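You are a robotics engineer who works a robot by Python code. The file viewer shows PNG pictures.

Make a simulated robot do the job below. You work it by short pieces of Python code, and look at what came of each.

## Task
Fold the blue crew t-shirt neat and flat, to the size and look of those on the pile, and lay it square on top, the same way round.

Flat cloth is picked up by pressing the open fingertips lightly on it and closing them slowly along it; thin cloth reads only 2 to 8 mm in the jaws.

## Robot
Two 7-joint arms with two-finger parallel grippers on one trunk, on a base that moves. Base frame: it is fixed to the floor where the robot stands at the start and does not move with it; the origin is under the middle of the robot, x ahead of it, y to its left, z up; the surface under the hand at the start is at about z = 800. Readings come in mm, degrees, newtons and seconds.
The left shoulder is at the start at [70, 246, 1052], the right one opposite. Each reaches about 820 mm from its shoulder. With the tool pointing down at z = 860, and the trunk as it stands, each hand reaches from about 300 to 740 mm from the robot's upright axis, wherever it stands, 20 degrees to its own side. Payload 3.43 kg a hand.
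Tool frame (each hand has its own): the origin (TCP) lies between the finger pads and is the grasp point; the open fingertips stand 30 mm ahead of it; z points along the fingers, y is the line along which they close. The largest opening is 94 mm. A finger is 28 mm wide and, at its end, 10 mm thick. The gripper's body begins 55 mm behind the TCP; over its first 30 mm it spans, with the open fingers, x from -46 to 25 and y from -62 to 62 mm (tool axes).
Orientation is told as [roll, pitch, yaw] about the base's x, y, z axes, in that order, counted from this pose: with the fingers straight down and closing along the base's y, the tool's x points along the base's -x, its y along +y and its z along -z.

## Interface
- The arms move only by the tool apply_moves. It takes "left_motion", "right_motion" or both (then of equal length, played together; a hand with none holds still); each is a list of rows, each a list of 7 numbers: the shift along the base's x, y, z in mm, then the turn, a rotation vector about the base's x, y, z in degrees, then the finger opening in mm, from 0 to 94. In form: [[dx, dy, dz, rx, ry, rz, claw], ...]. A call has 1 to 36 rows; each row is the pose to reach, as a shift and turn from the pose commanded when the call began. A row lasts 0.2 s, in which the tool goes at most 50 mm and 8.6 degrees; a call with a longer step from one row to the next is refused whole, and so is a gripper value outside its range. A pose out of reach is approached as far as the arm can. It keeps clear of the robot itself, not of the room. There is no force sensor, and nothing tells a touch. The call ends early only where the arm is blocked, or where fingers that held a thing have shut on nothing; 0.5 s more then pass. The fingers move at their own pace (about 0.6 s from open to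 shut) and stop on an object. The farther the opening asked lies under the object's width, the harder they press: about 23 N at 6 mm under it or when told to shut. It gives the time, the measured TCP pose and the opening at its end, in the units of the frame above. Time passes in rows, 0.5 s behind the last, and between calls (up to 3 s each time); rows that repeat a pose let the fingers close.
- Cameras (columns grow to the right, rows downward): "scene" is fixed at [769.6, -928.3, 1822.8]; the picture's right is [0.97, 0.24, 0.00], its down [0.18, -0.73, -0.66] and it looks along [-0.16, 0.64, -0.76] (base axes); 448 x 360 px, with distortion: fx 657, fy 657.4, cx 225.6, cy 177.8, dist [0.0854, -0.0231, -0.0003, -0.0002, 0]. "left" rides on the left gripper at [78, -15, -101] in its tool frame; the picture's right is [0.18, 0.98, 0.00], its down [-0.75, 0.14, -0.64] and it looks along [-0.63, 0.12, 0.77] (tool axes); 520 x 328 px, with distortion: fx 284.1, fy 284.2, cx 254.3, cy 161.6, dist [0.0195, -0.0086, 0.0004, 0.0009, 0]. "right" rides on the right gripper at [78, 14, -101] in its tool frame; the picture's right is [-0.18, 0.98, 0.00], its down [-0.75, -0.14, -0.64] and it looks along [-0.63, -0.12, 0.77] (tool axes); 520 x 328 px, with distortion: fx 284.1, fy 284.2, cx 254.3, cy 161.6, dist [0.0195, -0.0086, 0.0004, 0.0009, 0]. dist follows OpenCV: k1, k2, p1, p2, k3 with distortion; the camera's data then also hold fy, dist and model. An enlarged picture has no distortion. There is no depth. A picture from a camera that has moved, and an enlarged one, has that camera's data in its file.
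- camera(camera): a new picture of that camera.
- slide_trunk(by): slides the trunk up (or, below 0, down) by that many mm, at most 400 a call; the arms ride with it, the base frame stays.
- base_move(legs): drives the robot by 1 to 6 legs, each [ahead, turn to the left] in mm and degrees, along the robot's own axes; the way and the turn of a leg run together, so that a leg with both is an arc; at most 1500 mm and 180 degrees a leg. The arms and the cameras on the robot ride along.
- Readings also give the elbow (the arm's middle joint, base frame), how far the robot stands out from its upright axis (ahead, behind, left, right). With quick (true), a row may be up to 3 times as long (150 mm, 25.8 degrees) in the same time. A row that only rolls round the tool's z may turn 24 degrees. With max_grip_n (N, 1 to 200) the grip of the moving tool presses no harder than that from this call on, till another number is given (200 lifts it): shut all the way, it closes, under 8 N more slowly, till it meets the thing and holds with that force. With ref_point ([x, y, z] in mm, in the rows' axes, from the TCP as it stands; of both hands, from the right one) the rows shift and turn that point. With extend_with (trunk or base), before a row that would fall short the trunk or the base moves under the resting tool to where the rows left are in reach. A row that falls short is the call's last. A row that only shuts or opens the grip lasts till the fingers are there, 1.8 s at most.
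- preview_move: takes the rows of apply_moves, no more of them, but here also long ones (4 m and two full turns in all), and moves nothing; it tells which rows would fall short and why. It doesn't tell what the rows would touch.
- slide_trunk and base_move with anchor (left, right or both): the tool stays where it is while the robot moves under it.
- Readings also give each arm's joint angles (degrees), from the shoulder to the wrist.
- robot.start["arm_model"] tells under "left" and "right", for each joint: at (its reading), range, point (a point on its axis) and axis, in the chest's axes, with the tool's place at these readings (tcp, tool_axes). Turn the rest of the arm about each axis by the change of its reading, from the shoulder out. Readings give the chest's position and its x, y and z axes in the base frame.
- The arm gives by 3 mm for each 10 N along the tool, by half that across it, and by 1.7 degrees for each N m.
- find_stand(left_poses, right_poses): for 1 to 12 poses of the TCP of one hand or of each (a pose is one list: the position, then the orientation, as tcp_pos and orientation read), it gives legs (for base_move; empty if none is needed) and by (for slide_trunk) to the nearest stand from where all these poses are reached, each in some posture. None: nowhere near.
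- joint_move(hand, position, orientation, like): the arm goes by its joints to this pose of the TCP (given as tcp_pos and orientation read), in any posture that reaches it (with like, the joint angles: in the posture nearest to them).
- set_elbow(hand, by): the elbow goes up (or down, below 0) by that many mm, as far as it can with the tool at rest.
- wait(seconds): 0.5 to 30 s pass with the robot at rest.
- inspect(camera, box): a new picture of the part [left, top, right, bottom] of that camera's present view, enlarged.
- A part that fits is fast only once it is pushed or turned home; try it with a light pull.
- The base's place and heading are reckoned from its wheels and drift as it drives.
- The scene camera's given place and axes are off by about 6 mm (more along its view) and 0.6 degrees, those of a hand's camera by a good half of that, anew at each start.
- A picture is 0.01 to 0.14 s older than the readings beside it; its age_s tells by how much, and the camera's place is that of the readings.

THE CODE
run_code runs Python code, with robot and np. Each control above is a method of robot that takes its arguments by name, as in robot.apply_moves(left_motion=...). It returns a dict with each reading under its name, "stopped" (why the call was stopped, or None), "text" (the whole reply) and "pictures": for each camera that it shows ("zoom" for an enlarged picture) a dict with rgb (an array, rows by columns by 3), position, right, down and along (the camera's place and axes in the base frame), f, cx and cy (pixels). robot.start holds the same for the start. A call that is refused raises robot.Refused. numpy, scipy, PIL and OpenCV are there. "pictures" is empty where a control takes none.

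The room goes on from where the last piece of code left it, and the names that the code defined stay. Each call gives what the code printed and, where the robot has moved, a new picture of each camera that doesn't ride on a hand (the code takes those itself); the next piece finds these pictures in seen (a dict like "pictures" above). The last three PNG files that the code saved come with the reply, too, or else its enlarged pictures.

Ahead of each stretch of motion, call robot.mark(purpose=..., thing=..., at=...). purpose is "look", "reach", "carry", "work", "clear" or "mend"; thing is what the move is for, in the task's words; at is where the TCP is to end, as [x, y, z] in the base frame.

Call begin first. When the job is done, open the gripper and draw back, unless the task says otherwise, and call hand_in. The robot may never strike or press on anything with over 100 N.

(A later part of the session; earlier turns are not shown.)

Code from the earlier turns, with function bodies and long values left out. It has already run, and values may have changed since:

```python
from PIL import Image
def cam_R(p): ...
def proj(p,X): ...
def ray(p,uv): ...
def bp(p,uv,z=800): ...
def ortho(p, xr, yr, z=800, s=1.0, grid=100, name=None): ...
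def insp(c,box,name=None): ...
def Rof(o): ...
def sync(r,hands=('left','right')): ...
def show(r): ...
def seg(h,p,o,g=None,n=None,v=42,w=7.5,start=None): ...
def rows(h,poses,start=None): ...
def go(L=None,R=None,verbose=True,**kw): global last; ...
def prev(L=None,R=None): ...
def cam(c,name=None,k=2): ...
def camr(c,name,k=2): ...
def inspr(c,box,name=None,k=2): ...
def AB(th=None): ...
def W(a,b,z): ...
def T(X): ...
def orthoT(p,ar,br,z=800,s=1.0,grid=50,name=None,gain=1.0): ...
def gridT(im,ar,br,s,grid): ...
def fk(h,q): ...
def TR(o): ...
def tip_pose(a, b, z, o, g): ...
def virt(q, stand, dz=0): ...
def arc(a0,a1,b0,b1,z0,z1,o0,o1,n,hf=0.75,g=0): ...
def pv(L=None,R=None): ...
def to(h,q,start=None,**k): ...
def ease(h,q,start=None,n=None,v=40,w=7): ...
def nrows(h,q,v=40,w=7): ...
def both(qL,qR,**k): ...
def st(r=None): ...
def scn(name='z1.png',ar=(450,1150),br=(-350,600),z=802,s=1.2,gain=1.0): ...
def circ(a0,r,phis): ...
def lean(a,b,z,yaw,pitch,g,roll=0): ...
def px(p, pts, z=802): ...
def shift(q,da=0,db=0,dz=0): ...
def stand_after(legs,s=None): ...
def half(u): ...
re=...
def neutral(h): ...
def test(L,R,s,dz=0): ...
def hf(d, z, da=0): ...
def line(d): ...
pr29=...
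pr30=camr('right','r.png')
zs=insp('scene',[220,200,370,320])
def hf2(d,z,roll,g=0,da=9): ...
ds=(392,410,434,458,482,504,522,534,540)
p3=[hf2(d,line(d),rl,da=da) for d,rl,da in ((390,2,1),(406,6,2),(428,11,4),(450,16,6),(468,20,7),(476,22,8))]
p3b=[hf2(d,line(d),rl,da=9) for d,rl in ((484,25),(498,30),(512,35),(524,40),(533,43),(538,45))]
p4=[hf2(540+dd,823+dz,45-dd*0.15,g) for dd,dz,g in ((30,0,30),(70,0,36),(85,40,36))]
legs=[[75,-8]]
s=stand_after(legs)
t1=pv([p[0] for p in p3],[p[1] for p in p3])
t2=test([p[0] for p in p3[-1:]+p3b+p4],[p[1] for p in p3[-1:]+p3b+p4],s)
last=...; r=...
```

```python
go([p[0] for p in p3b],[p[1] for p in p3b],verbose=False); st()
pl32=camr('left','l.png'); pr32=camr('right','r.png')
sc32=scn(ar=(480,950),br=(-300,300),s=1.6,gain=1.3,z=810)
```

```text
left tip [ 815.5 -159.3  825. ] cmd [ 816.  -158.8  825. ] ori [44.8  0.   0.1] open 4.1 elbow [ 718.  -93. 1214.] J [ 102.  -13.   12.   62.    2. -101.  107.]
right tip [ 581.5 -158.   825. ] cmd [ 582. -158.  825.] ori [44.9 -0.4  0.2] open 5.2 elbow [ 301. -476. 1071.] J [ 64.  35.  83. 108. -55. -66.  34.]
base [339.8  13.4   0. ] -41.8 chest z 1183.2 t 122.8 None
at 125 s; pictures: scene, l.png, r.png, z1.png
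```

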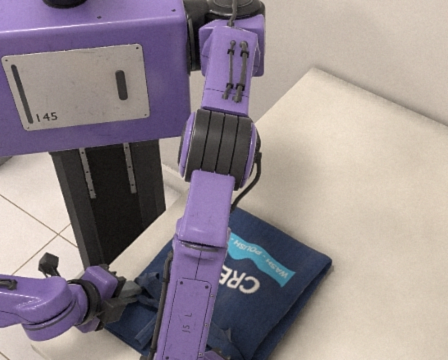

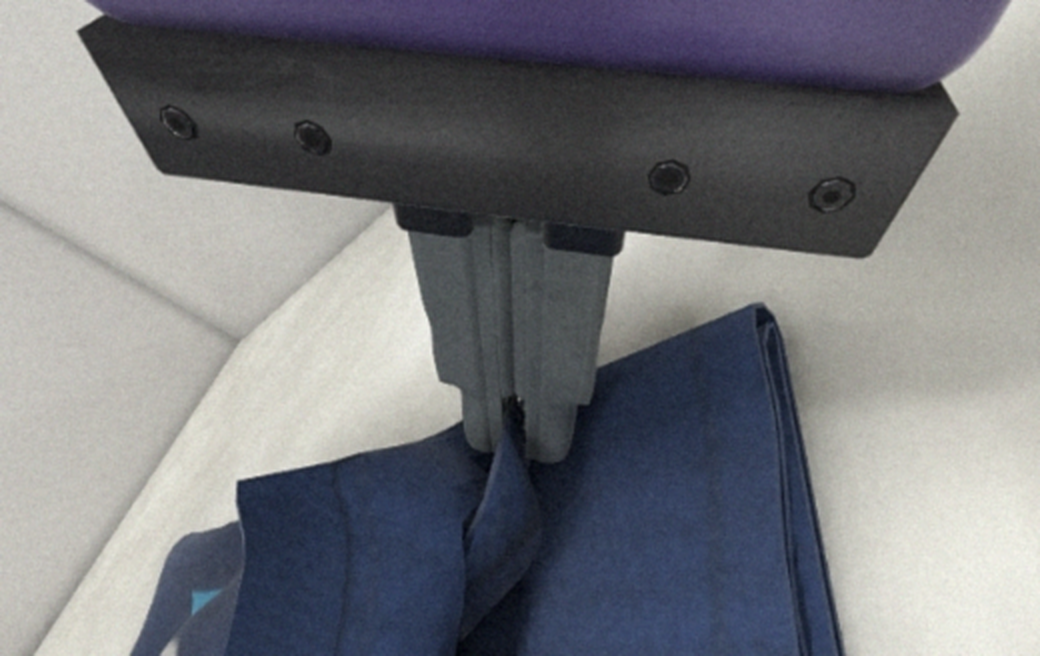

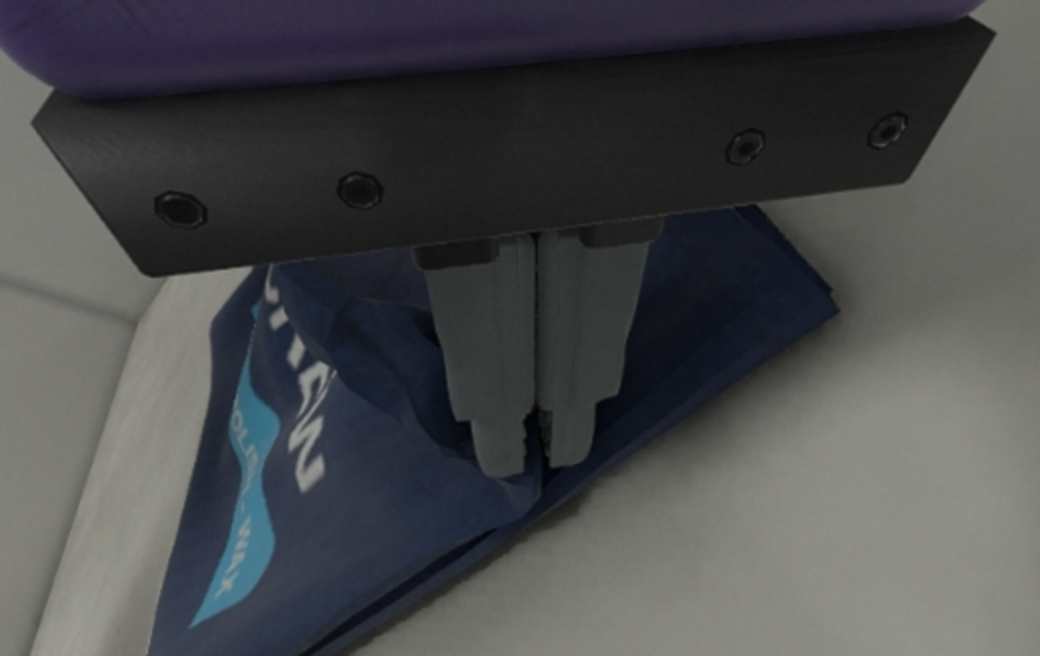

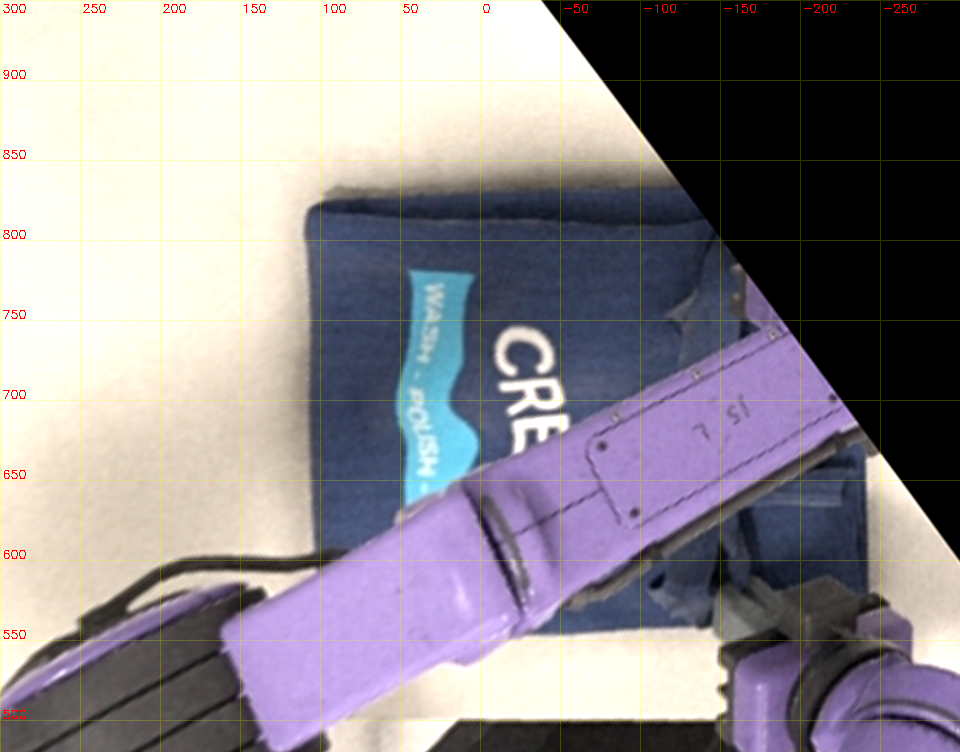

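```python
print('hem far',px(pl32,[[765,305]],805),'hem near',px(pr32,[[840,310]],803))
zs=insp('scene',[200,200,345,360]); Image.fromarray(np.clip(zs['rgb']*1.6,0,255).astype(np.uint8)).resize((1120,895),Image.LANCZOS).save('z2.png')
zr=insp('right',[320,0,470,200]); Image.fromarray(np.clip(zr['rgb'][::-1,::-1]*2.2,0,255).astype(np.uint8)).resize((1040,656),Image.LANCZOS).save('z3.png')
```

```text
hem far [[ 844.2 -215.3  805. ]] hem near [[ 574.4 -232.5  803. ]]
at 129 s; pictures: z2.png, z3.png
```

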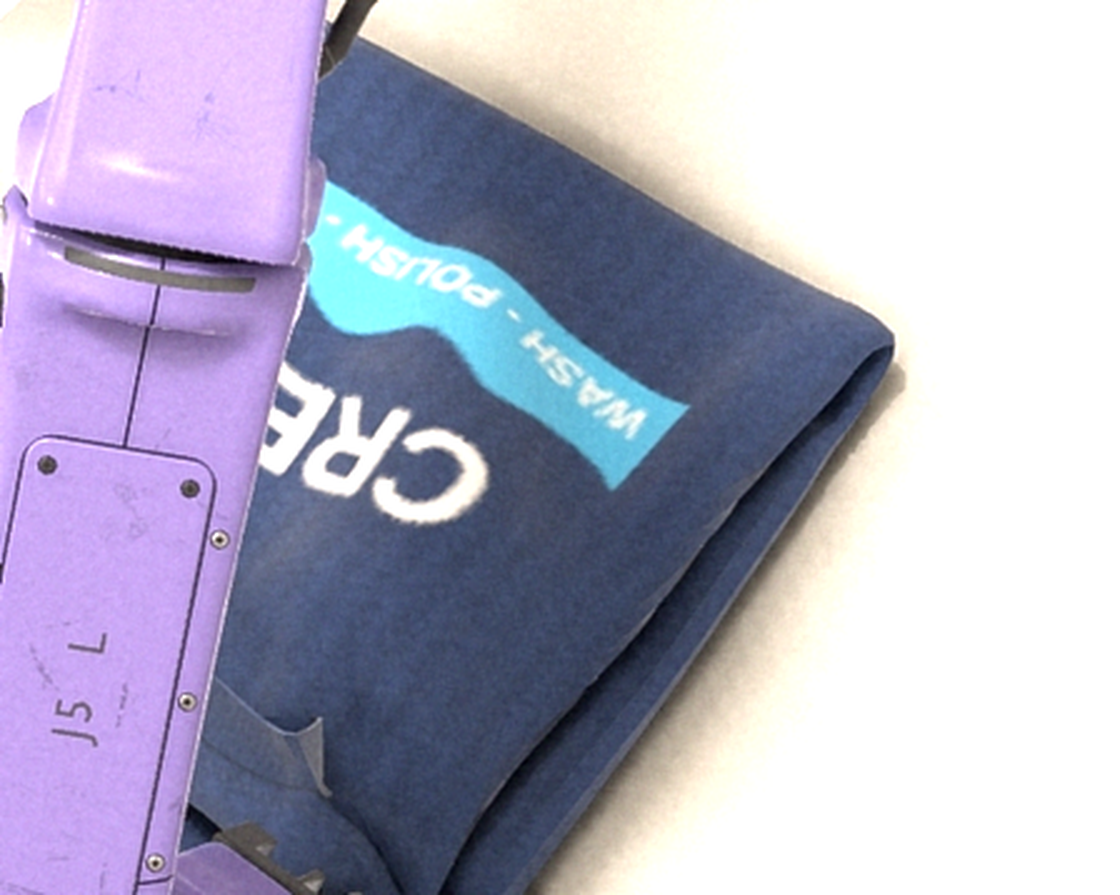

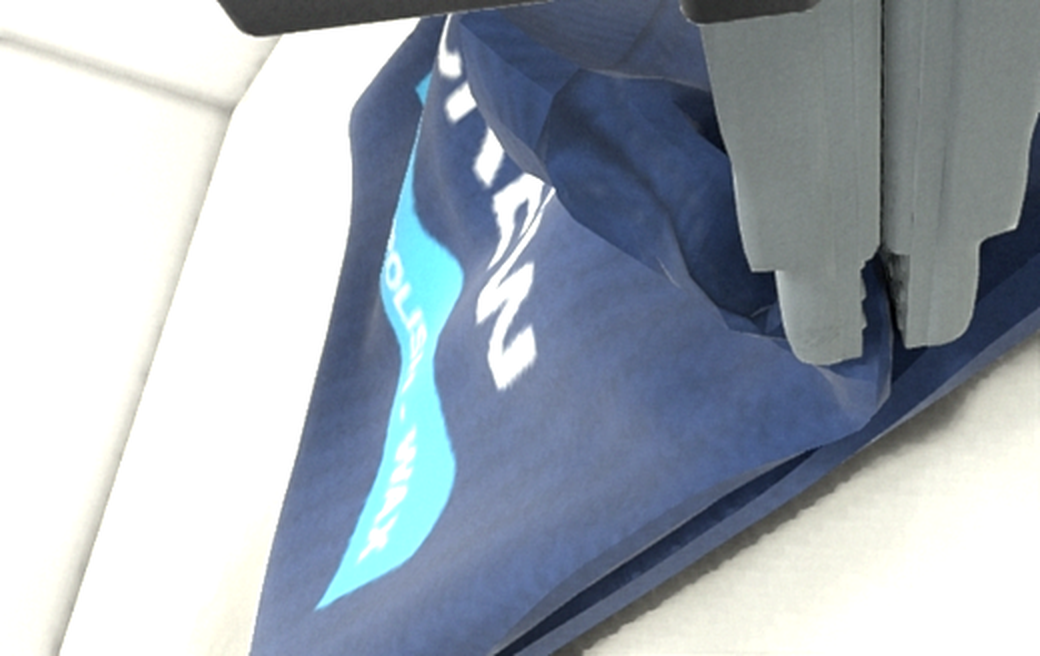

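```python
Lp=[lean(817,-150,845,0,0,0,roll=45),lean(820,-138,866,0,0,0,roll=45),lean(822,-146,852,0,0,0,roll=45),lean(822,-156,836,0,0,0,roll=45),lean(822,-162,826,0,0,0,roll=45)]
Rp=[lean(583,-150,847,0,0,0,roll=45),lean(586,-143,872,0,0,0,roll=45),lean(588,-156,857,0,0,0,roll=45),lean(588,-169,838,0,0,0,roll=45),lean(588,-176,826,0,0,0,roll=45)]
rel3=[(3,0,9),(8,1,16),(14,3,24),(24,4,30),(38,5,32),(54,6,32),(68,10,32),(78,26,34),(80,55,40),(70,85,50)]
Lq=[lean(822,-162-d,826+dz,0,0,g,roll=45-d*0.22) for d,dz,g in rel3]; Rq=[lean(588,-176-d,826+dz,0,0,g,roll=45-d*0.22) for d,dz,g in rel3]
t=pv(Lp+Lq,Rp+Rq); print(t)
if 'every' in t:
    go(Lp,Rp,verbose=False); st()
    pl33=cam('left'); pr33=cam('right')
    robot.mark(purpose='clear',thing='collar end of the blue t-shirt',at=[float(x) for x in Lq[-1]['p']])
    go(Lq,Rq,verbose=False); st()
    pl34=camr('left','l.png'); pr34=camr('right','r.png')
    sc34=scn(ar=(480,950),br=(-300,300),s=1.6,gain=1.3,z=810)
```

```text
every row is in reach
left tip [ 821.8 -161.2  826.1] cmd [ 822. -162.  826.] ori [45.  -0.2  0. ] open 4.1 elbow [ 718.  -93. 1210.] J [ 101.  -13.   12.   60.    3. -102.  107.]
right tip [ 588.  -175.8  826.3] cmd [ 588. -176.  826.] ori [45.2  0.   0.1] open 5.2 elbow [ 300. -478. 1073.] J [ 65.  36.  84. 105. -52. -68.  32.]
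base [339.8  13.4   0. ] -41.8 chest z 1183.4 t 134.2 None
left tip [ 821.5 -232.4  911.5] cmd [ 822. -232.  911.] ori [29.4  0.1 -0.1] open 49.9 elbow [ 715.  -75. 1281.] J [116. -10.  20.  64.   3. -97. 103.]
right tip [ 587.7 -246.4  910.9] cmd [ 588. -246.  911.] ori [29.5  0.  -0.1] open 50.2 elbow [ 290. -502. 1154.] J [ 84.  41.  83. 114. -49. -80.  47.]
base [339.8  13.4   0. ] -41.8 chest z 1182.7 t 137.5 None
at 138 s; pictures: scene, l.png, r.png, z1.png
```

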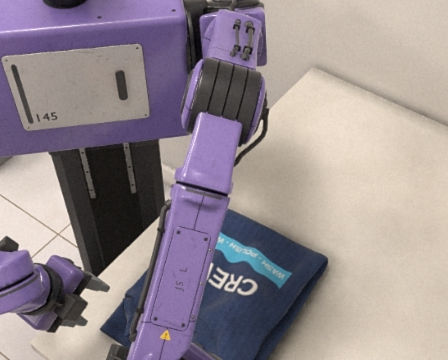

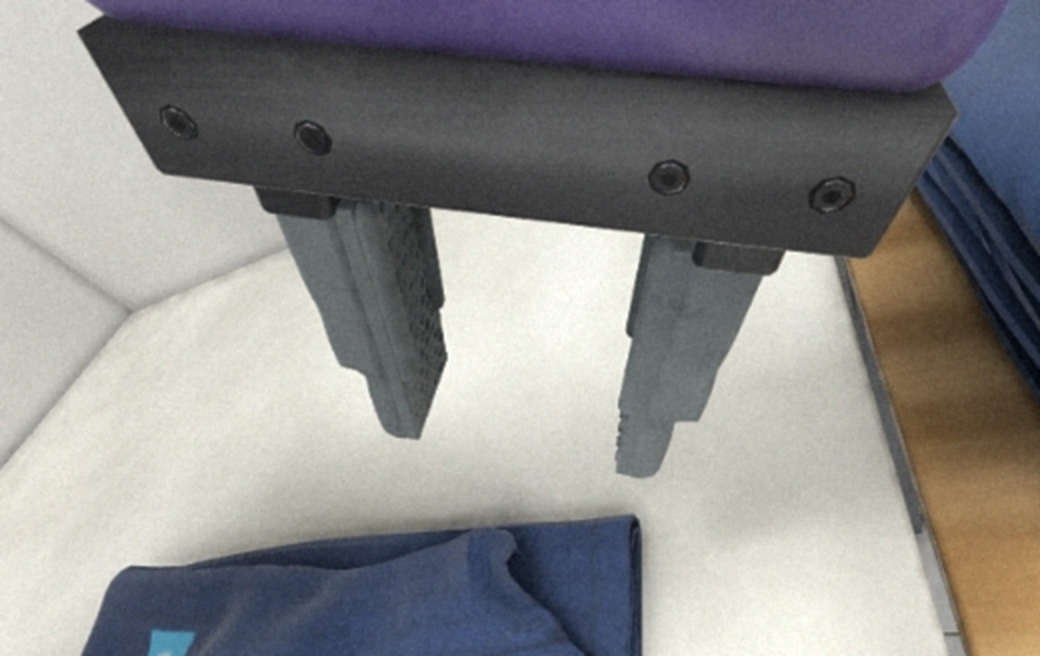

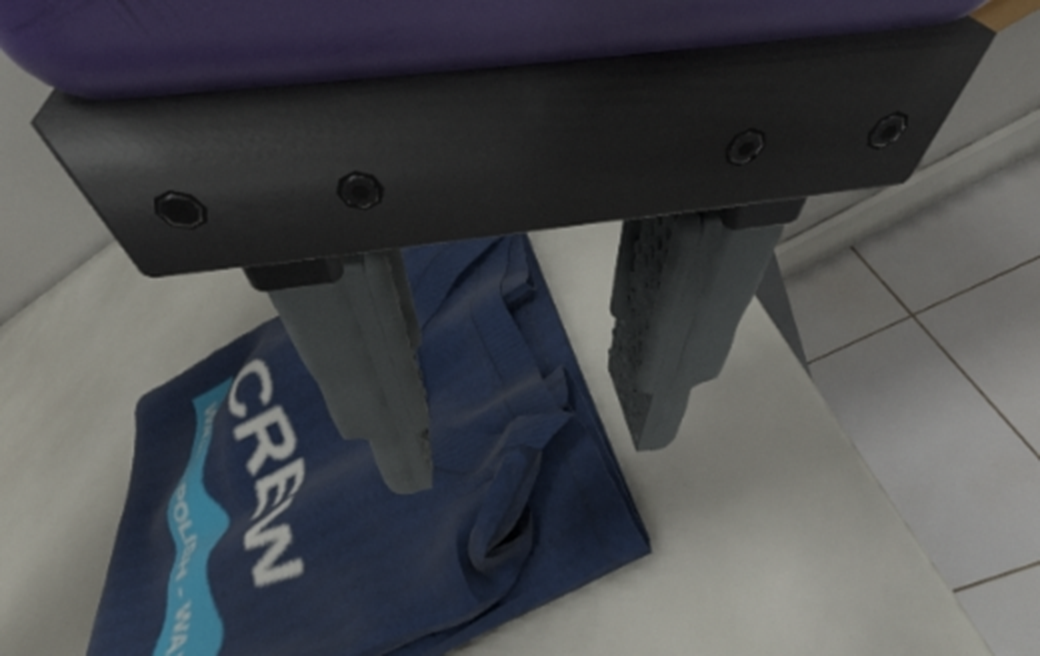

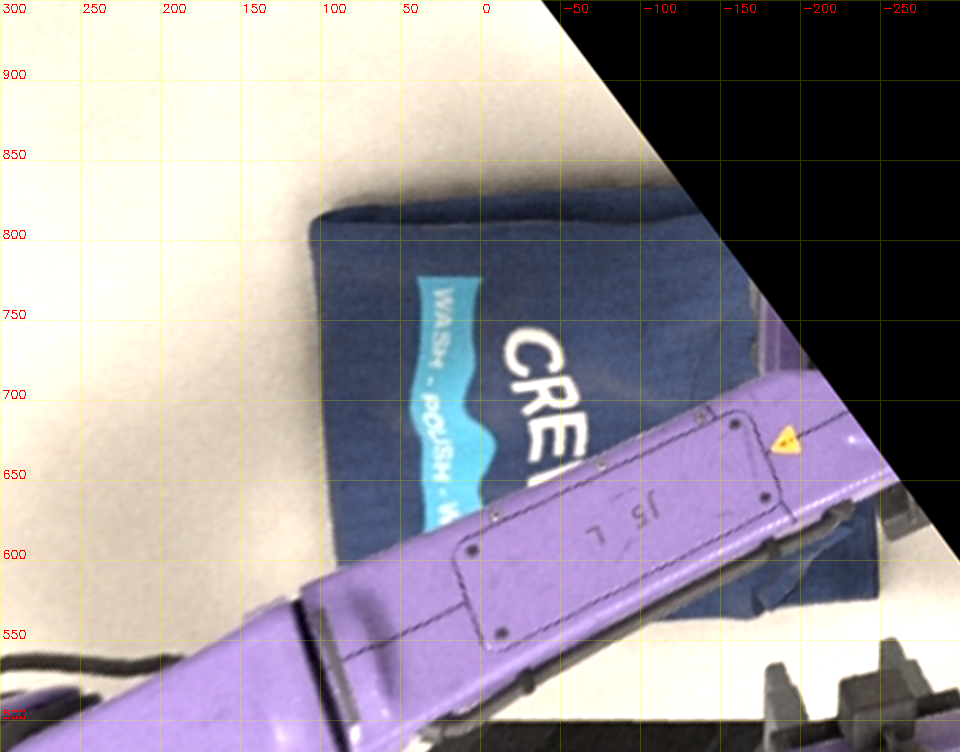

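```python
i1=orthoT(pl34,(520,900),(-280,140),z=812,s=1.35,grid=25,gain=1.3);i2=orthoT(pr34,(520,900),(-280,140),z=812,s=1.35,grid=25,gain=2)
Image.fromarray(np.hstack([i1,i2])).save('z1.png')
def zoomr(c,box2,name,gain=1.5):
    # box2 in the doubled, turned picture
    x0,y0,x1,y1=box2
    p=insp(c,[int(520-x1/2),int(328-y1/2),int(520-x0/2),int(328-y0/2)])
    Image.fromarray(np.clip(p['rgb'][::-1,::-1]*gain,0,255).astype(np.uint8)).resize((1040,656),Image.LANCZOS).save(name); return p
zr34=zoomr('right',(300,330,700,656),'z2.png',2.5); zl34=zoomr('left',(380,490,660,656),'z3.png',1.5)
```

```text
at 138 s; pictures: z1.png, z2.png, z3.png
```

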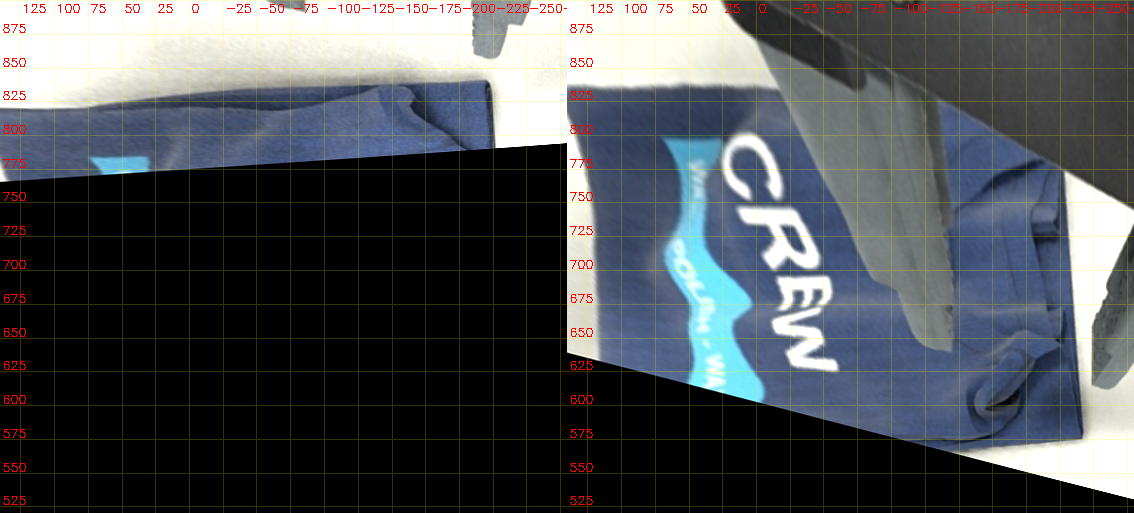

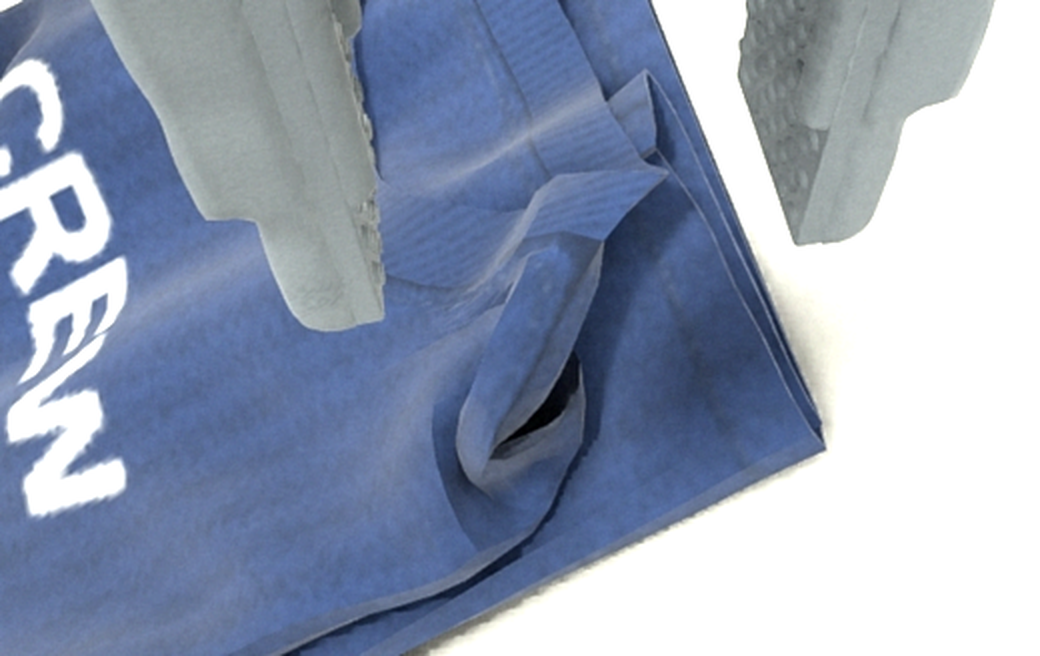

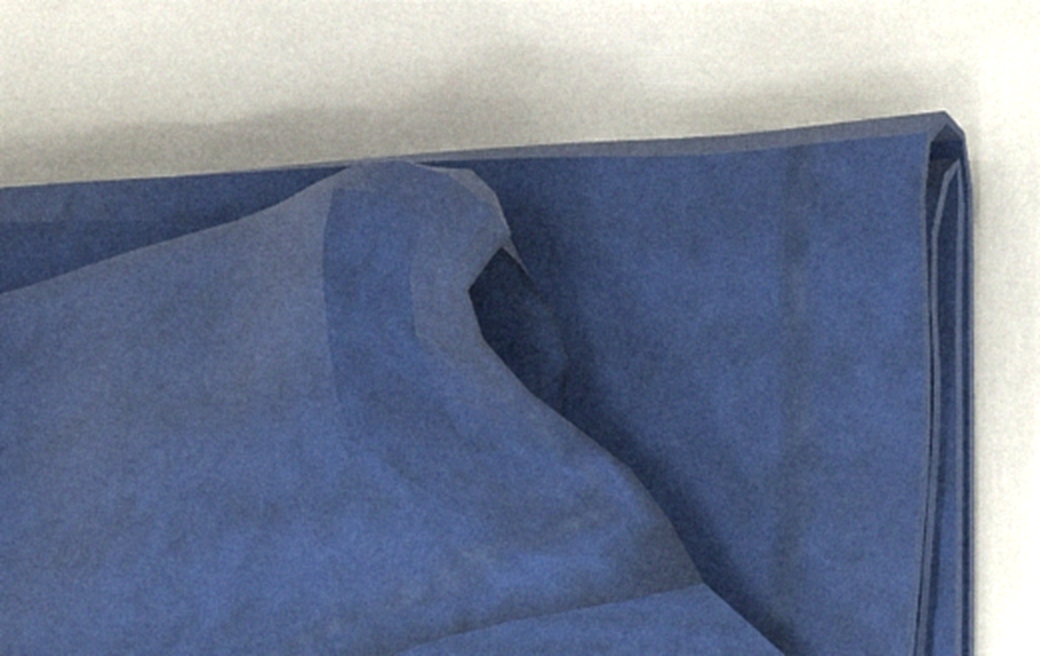

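```python
qL=lean(815,-172,872,0,0,56,roll=0); qR=lean(600,-185,872,0,0,60,roll=0)
L,R=both(qL,qR)
print(pv(L,R))
robot.mark(purpose='mend',thing='take the shoulders of the blue t-shirt to open the lumpy fold',at=[float(x) for x in qL['p']])
go(L,R,verbose=False); st()
pl35=camr('left','l.png'); pr35=camr('right','r.png')
i1=orthoT(pl35,(740,880),(-260,-90),z=822,s=3.2,grid=10,gain=1.3);i2=orthoT(pr35,(540,680),(-260,-90),z=822,s=3.2,grid=10,gain=2)
i3=orthoT(pl34,(740,880),(-260,-90),z=822,s=3.2,grid=10,gain=1.3);i4=orthoT(zr34,(540,680),(-260,-90),z=822,s=3.2,grid=10,gain=2)
Image.fromarray(np.vstack([np.hstack([i1,i2]),np.hstack([i3,i4])])).save('z1.png')
```

```text
every row is in reach
left tip [ 815.3 -171.4  872.1] cmd [ 815. -172.  872.] ori [-0.1 -0.3 -0.1] open 56.0 elbow [ 750.   20. 1361.] J [133.   8.  16. 107. -24. -38.  86.]
right tip [ 600.  -184.4  871.9] cmd [ 600. -185.  872.] ori [0.1 0.  0. ] open 59.4 elbow [ 412. -443. 1195.] J [ 94.  14.  71. 116. -69. -86.  84.]
base [339.8  13.4   0. ] -41.8 chest z 1184.5 t 139.5 None
at 139 s; pictures: scene, l.png, r.png, z1.png
```

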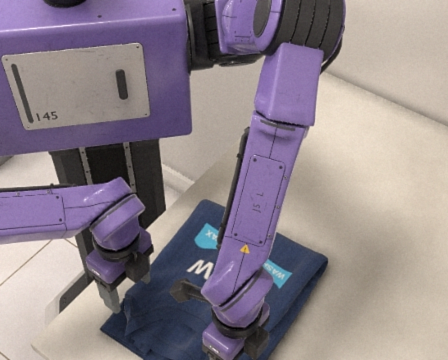

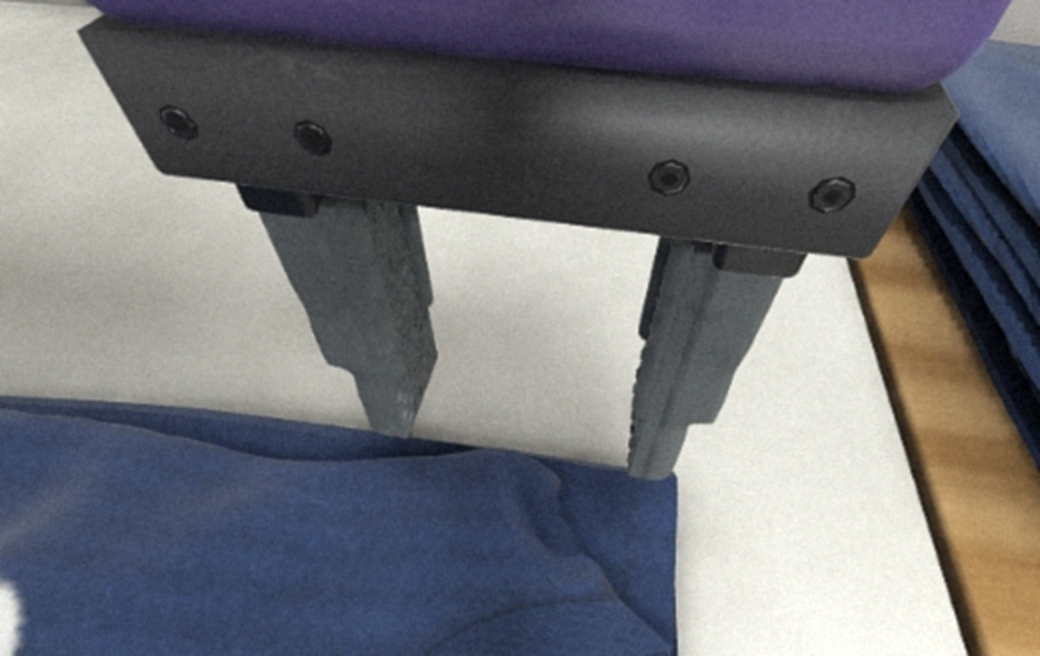

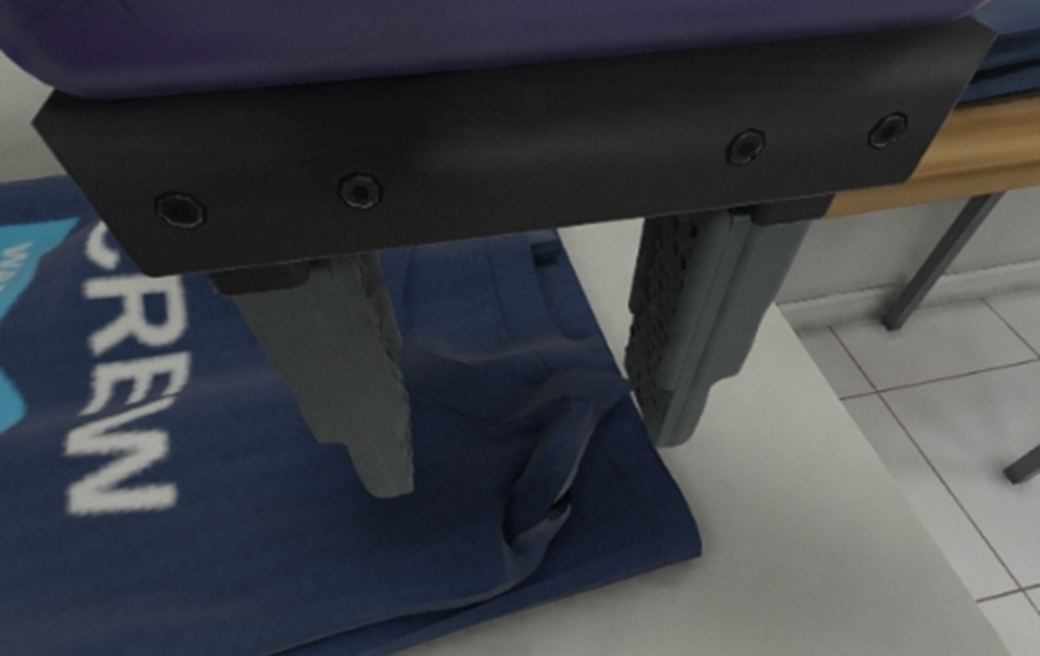

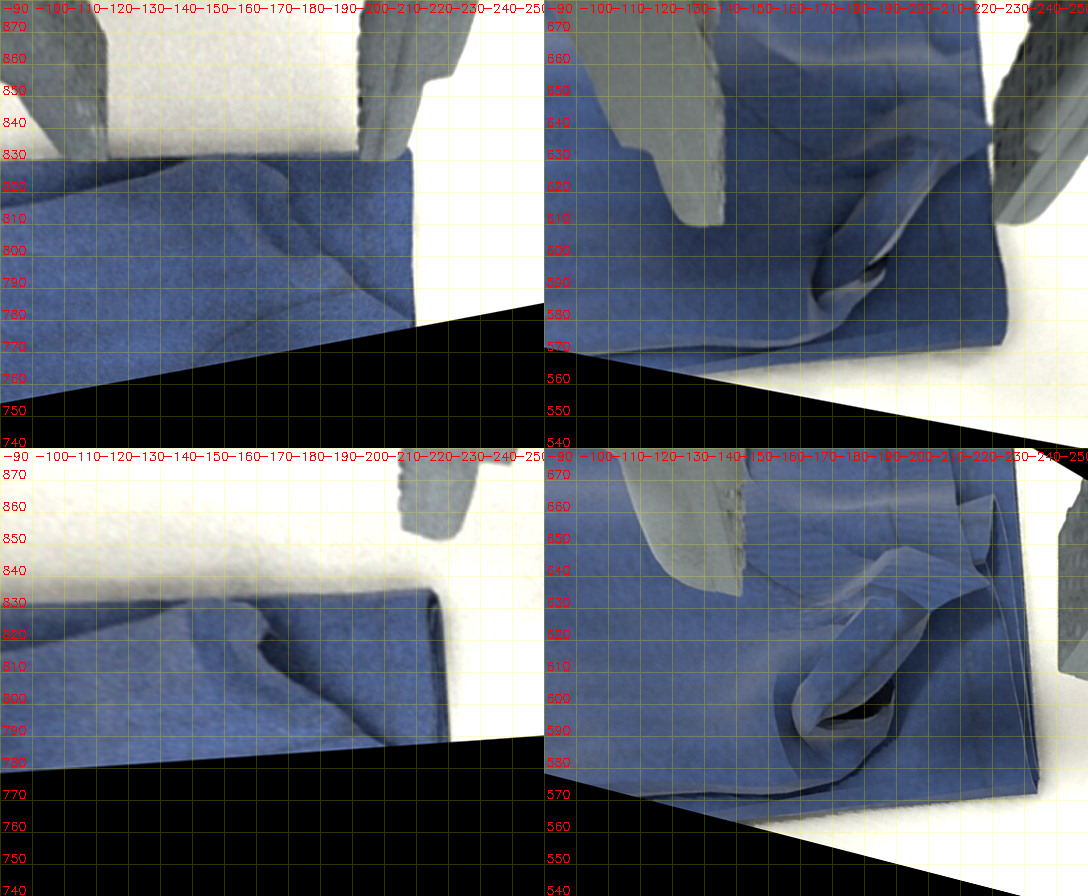

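```python
La=[lean(812,-169,845,0,0,58),lean(811,-167,824,0,0,58),lean(811,-167,813.5,0,0,58)]
Ra=[lean(596,-181,845,0,0,58),lean(594,-179,824,0,0,58),lean(594,-179,813,0,0,58)]
n=7
La+=[lean(811,-167+23*i/n,813.5,0,0,58*(1-i/n)) for i in range(1,n+1)]; La+=La[-1:]
Ra+=[lean(594,-179+23*i/n,813,0,0,58*(1-i/n)) for i in range(1,n+1)]; Ra+=Ra[-1:]
Lu=[lean(811,-144+d,814+dz,0,0,0) for d,dz in ((2,10),(12,28),(30,50),(46,68))]; Ru=[lean(594,-156+d*1.1,814+dz,0,0,0) for d,dz in ((2,10),(12,28),(30,50),(46,68))]
t=pv(La+Lu,Ra+Ru); print(t)
if 'every' in t:
    go(La,Ra,verbose=False); st()
    if last['left_opening']>2 and last['right_opening']>2:
        go(Lu,Ru,verbose=False); st()
    pl36=camr('left','l.png'); pr36=camr('right','r.png')
```

```text
every row is in reach
left tip [ 810.7 -144.1  814.9] cmd [ 811.  -144.   813.5] ori [ 0.  -0.2  0. ] open 6.7 elbow [ 761.    2. 1333.] J [127.   7.  12. 109. -30. -27.  85.]
right tip [ 593.6 -156.5  813.8] cmd [ 594. -156.  813.] ori [-0.1  0.   0. ] open 7.5 elbow [ 433. -424. 1157.] J [ 87.   9.  67. 112. -78. -83.  88.]
base [339.8  13.4   0. ] -41.8 chest z 1183.0 t 141.9 None
left tip [811.1 -98.3 882. ] cmd [811. -98. 882.] ori [ 0.  -0.2 -0.1] open 6.4 elbow [ 744.   64. 1389.] J [142.  13.   8. 121. -29. -31.  82.]
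right tip [ 593.2 -105.8  882.2] cmd [ 594.  -105.4  882. ] ori [0.  0.1 0. ] open 4.6 elbow [ 457. -397. 1197.] J [ 94.   2.  74. 114. -67. -88.  96.]
base [339.8  13.4   0. ] -41.8 chest z 1182.6 t 143.5 None
at 143 s; pictures: scene, l.png, r.png
```

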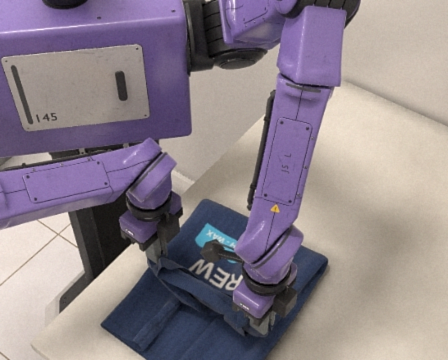

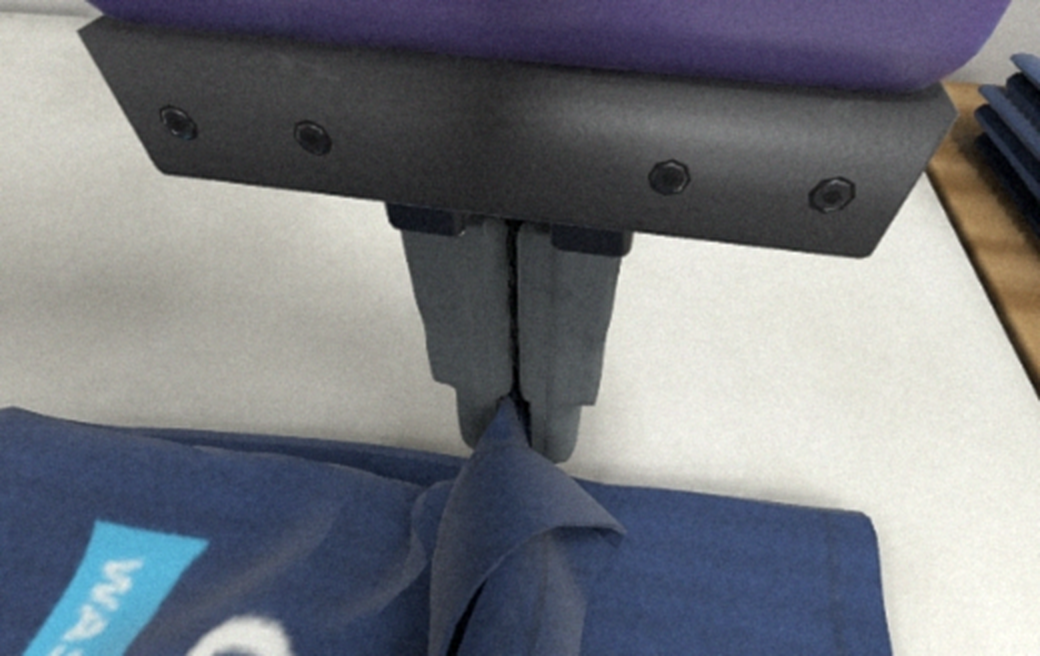

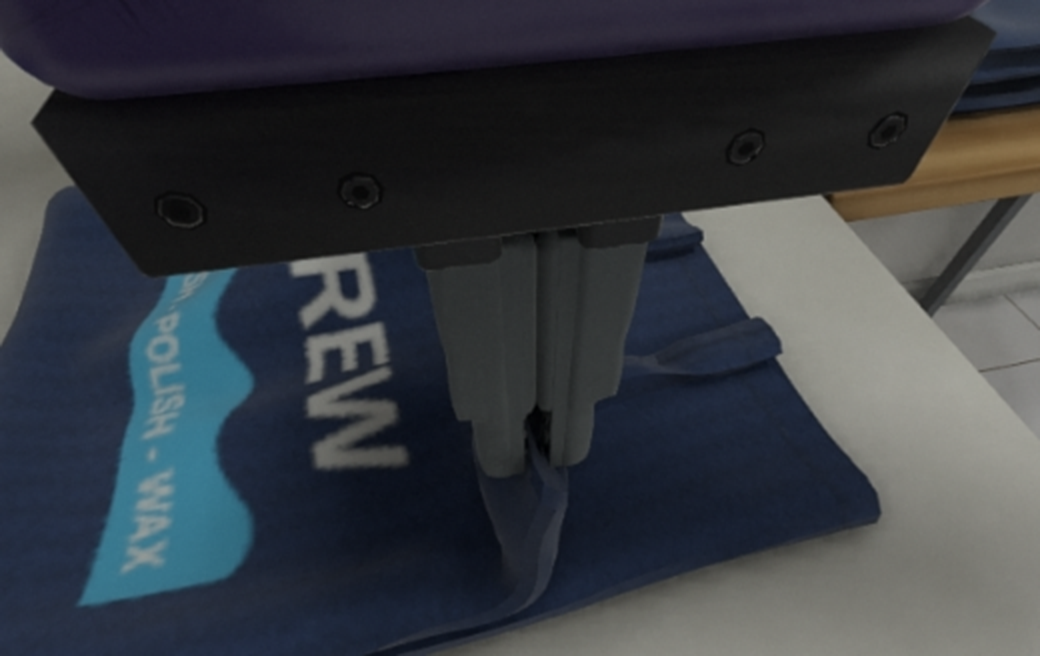

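```python
def uf(b):  # b of the near hand
    u=(b+156)/556
    z=1085-np.sqrt((b-120)**2+18**2)+ (8 if b<120 else 5)
    return lean(811-24*u,b+11+6*u,z,0,0,0),lean(594-34*u,b,z,0,0,0)
for bb in (-105,-60,120,200,400): print(bb,round(uf(bb)[1]['p'][2]-30))
def chk(bs,s): return test([uf(b)[0] for b in bs],[uf(b)[1] for b in bs],s)
print('now',pv([uf(b)[0] for b in (-90,-70,-50)],[uf(b)[1] for b in (-90,-70,-50)]))
for legs in ([[-100,8],[0,24]],[[-95,36]],[[-100,32]]):
    s=stand_after(legs); print(legs,s,chk((-50,-20,20,70,120,170,200,220),s))
    for h in (27,30):
        s2=(s[0],s[1],h); print('   ',s2,chk((400,360,300,250,220,200),s2))
```

```text
-105 867
-60 912
120 1072
200 1008
400 809
now right hand would fall short: row 3 (row 3: the arm would meet the robot's body; short by 5.0 mm and 0.0 degrees; the last pose is in reach with the trunk moved by -200.0 
[[-100, 8], [0, 24]] (np.float64(260.8), np.float64(74.7), -9.8) ok
    (np.float64(260.8), np.float64(74.7), 27) ok
    (np.float64(260.8), np.float64(74.7), 30) ok
[[-95, 36]] (np.float64(254.3), np.float64(51.1), -5.8) ok
    (np.float64(254.3), np.float64(51.1), 27) ok
    (np.float64(254.3), np.float64(51.1), 30) ok
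[[-100, 32]] (np.float64(250.9), np.float64(56.4), -9.8) ok
    (np.float64(250.9), np.float64(56.4), 27) ok
    (np.float64(250.9), np.float64(56.4), 30) l 2, 7 the arm would meet the other 5.0
at 143 s; pictures: scene
```

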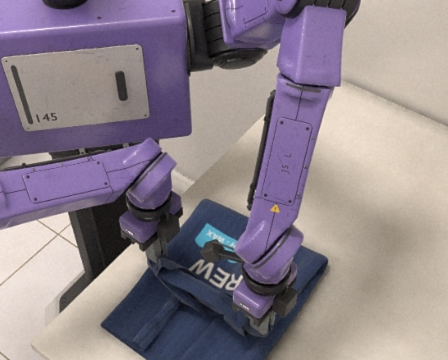

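```python
robot.mark(purpose='mend',thing='open the half fold of the blue t-shirt',at=[float(x) for x in uf(400)[0]['p']])
bs=(-92,-76,-66)
go([shift(uf(b)[0],dz=8) for b in bs],[shift(uf(b)[1],dz=8) for b in bs],verbose=False)
r=robot.base_move(legs=[[-92,8],[0,25]],anchor='both'); last=r; st(); sync(r)
bs=(-56,-36,-8,22,52,82,110,138,166,190,206)
t=pv([uf(b)[0] for b in bs],[uf(b)[1] for b in bs]); print(t)
if 'every' in t and not r['stopped']:
    go([uf(b)[0] for b in bs],[uf(b)[1] for b in bs],verbose=False); st()
    zs=insp('scene',[190,60,440,260]); Image.fromarray(np.clip(zs['rgb']*1.4,0,255).astype(np.uint8)).resize((896,716),Image.LANCZOS).save('z2.png')
```

```text
left tip [805.4 -61.6 914.3] cmd [807.1 -54.  914.1] ori [ 0.1 -0.2 -0.6] open 6.4 elbow [ 624.  178. 1284.] J [116. -12.  37.  64. -14. -70.  75.]
right tip [587.3 -70.7 914.6] cmd [588.5 -66.  914.1] ori [ 0.1  0.1 -0.4] open 4.6 elbow [ 507. -383. 1226.] J [103.  39.  70. 131. -65. -88. 107.]
base [265.   66.2   0. ] -9.7 chest z 1183.0 t 151.3 None
every row is in reach
left tip [ 795.   221.3 1002.5] cmd [ 795.4  220.9 1002.1] ori [ 0.  -0.2 -0.1] open 6.4 elbow [ 563.  404. 1382.] J [147.  30.  23. 106. -26. -68.  61.]
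right tip [ 572.   206.7 1002.3] cmd [ 571.9  206.  1002.1] ori [ 0.1  0.1 -0. ] open 4.6 elbow [ 561. -123. 1288.] J [114. -16.  83.  91. -40. -91. 120.]
base [265.   66.3   0. ] -9.7 chest z 1182.7 t 154.5 None
at 155 s; pictures: scene, z2.png
```

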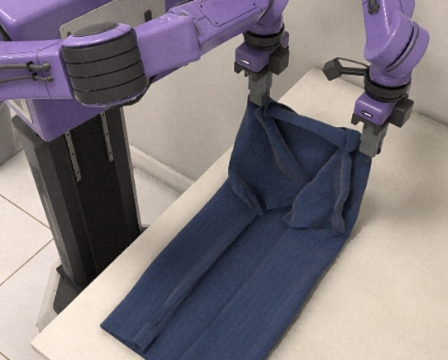

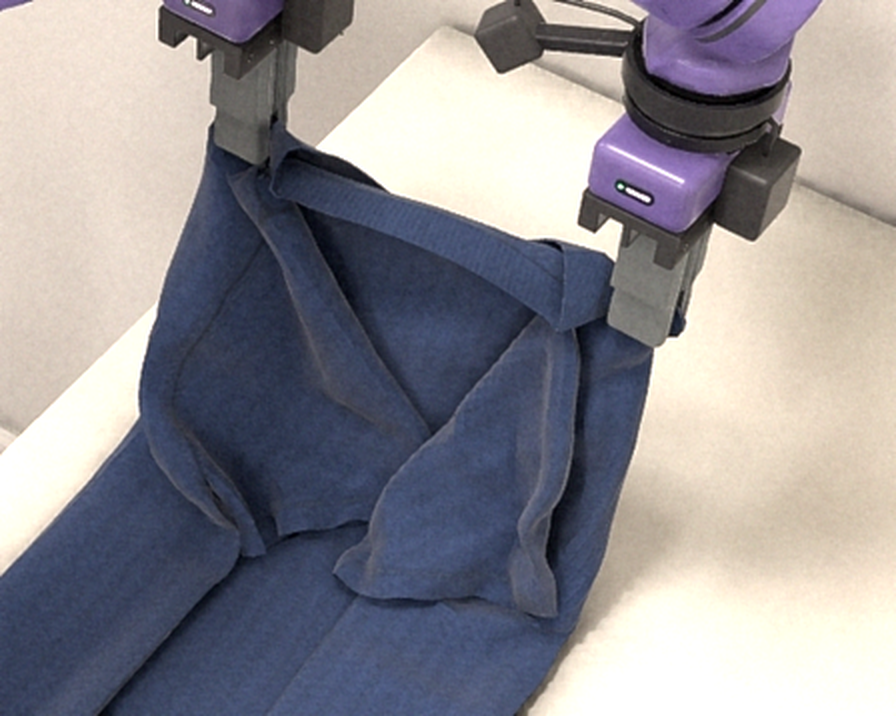

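```python
r=robot.base_move(legs=[[0,37]],anchor='both'); last=r; st(); sync(r)
def uf2(b,z):
    l,rr=uf(b); return shift(l,dz=z+30-l['p'][2]),shift(rr,dz=z+30-rr['p'][2])
pp=[uf2(b,z) for b,z in ((218,996),(242,976),(272,950),(302,922),(332,892),(358,864),(380,840),(396,822),(405,812))]
t=pv([p[0] for p in pp],[p[1] for p in pp]); print(t)
if 'every' in t and not r['stopped']:
    go([p[0] for p in pp],[p[1] for p in pp],verbose=False); st()
    pl37=camr('left','l.png'); pr37=camr('right','r.png'); sc37=scn(ar=(480,950),br=(-300,520),s=1.4,gain=1.3)
```

```text
left tip [ 797.2  213.9 1001.9] cmd [ 795.4  220.9 1002.1] ori [ 0.1  0.2 -0.4] open 6.4 elbow [ 492.  336. 1287.] J [117. -17.  50.  52. -12. -89.  51.]
right tip [ 573.2  202.4 1001.8] cmd [ 571.9  206.  1002.1] ori [ 0.   0.1 -0.5] open 4.6 elbow [ 693.  -92. 1328.] J [124.  23.  70. 123. -42. -82. 141.]
base [270.6  72.    0. ] 26.6 chest z 1182.9 t 161.2 None
every row is in reach
left tip [786.4 420.9 813.5] cmd [786.8 422.1 812. ] ori [ 0.  -0.1  0.1] open 6.7 elbow [ 489.  432. 1187.] J [ 95.   0.  39.  48. -28. -69.  25.]
right tip [559.6 404.3 814.4] cmd [559.7 405.  812. ] ori [-0.1 -0.1 -0.1] open 4.9 elbow [ 623.  106. 1172.] J [ 90. -20.  61.  64. -55. -76. 129.]
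base [270.5  72.    0. ] 26.6 chest z 1184.9 t 163.8 None
at 164 s; pictures: scene, l.png, r.png, z1.png
```

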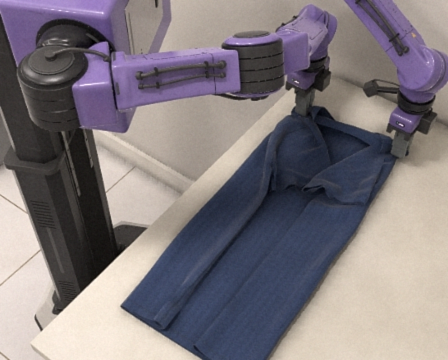

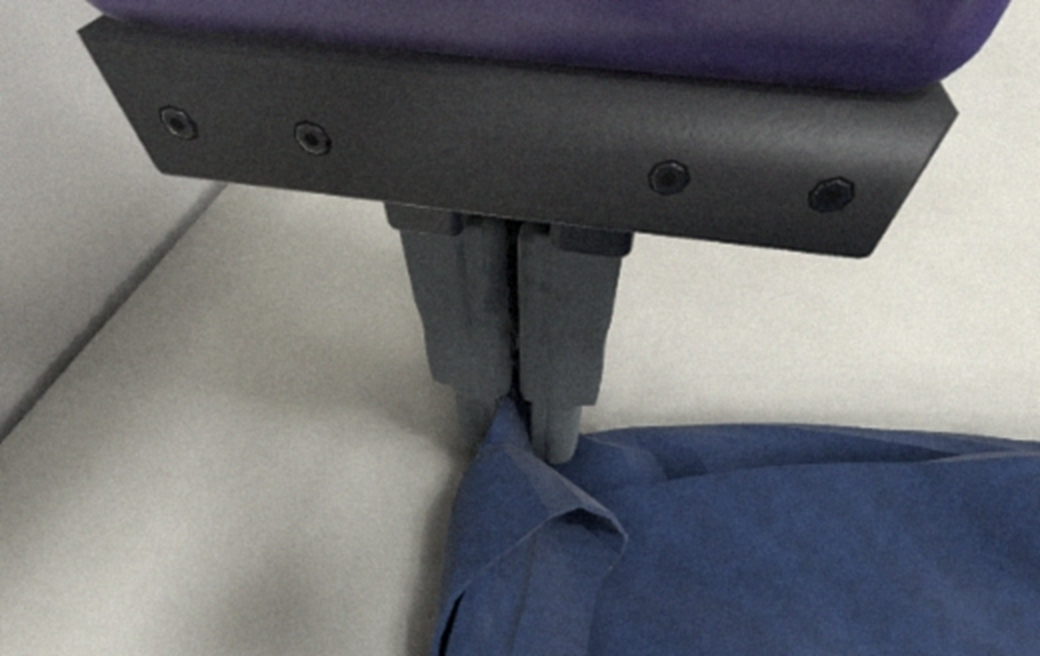

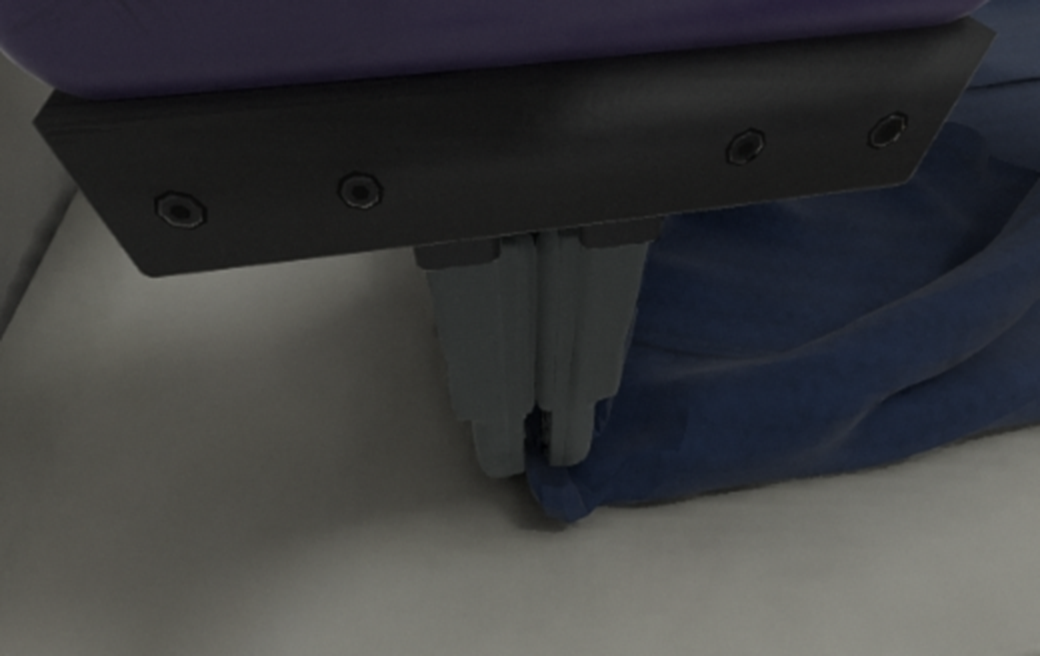

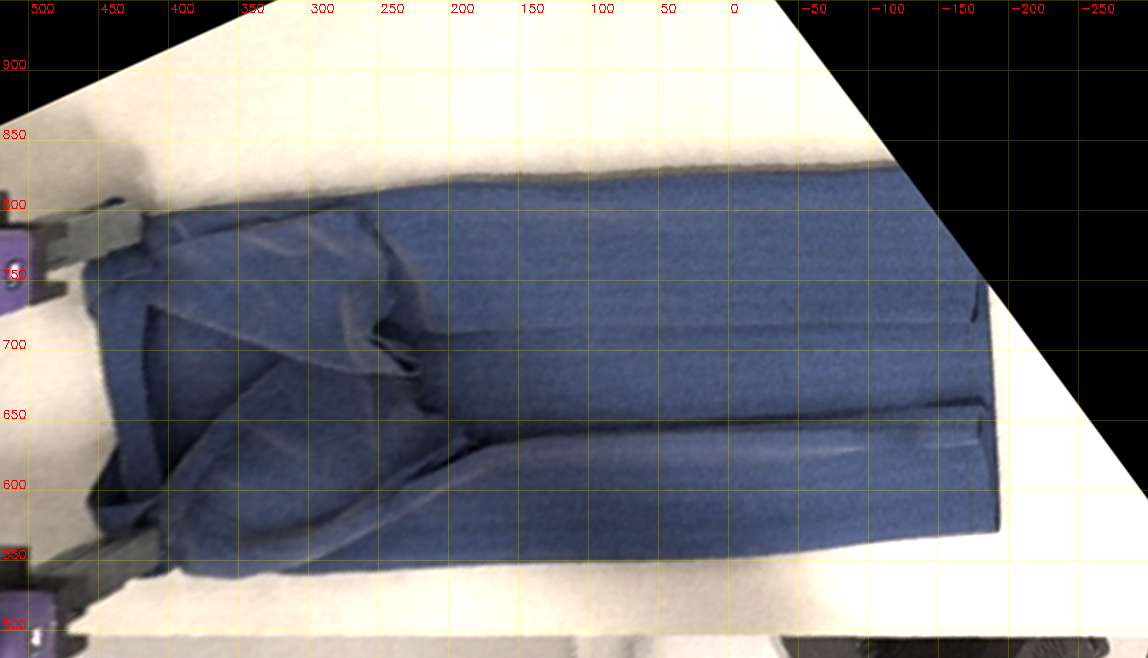

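```python
def zs_(box,name,gain=1.6,size=(1120,895)):
    z=insp('scene',box); Image.fromarray(np.clip(z['rgb']*gain,0,255).astype(np.uint8)).resize(size,Image.LANCZOS).save(name); return z
zs_([255,95,415,223],'z2.png')
for db in (30,50,70):
    print(db,pv([lean(787,422+db,809,0,0,36)],[lean(560,405+db,809,0,0,36)]))
```

```text
30 every row is in reach
50 right hand would fall short: row 1 (row 1: the arm would meet the robot's body; short by 25.0 mm and 0.0 degrees; no clear posture reaches the last pose from here; it doe
70 right hand would fall short: row 1 (row 1: the arm would meet the robot's body; short by 45.0 mm and 0.0 degrees; no clear posture reaches the last pose from here; it doe
at 164 s; pictures: scene, z2.png
```

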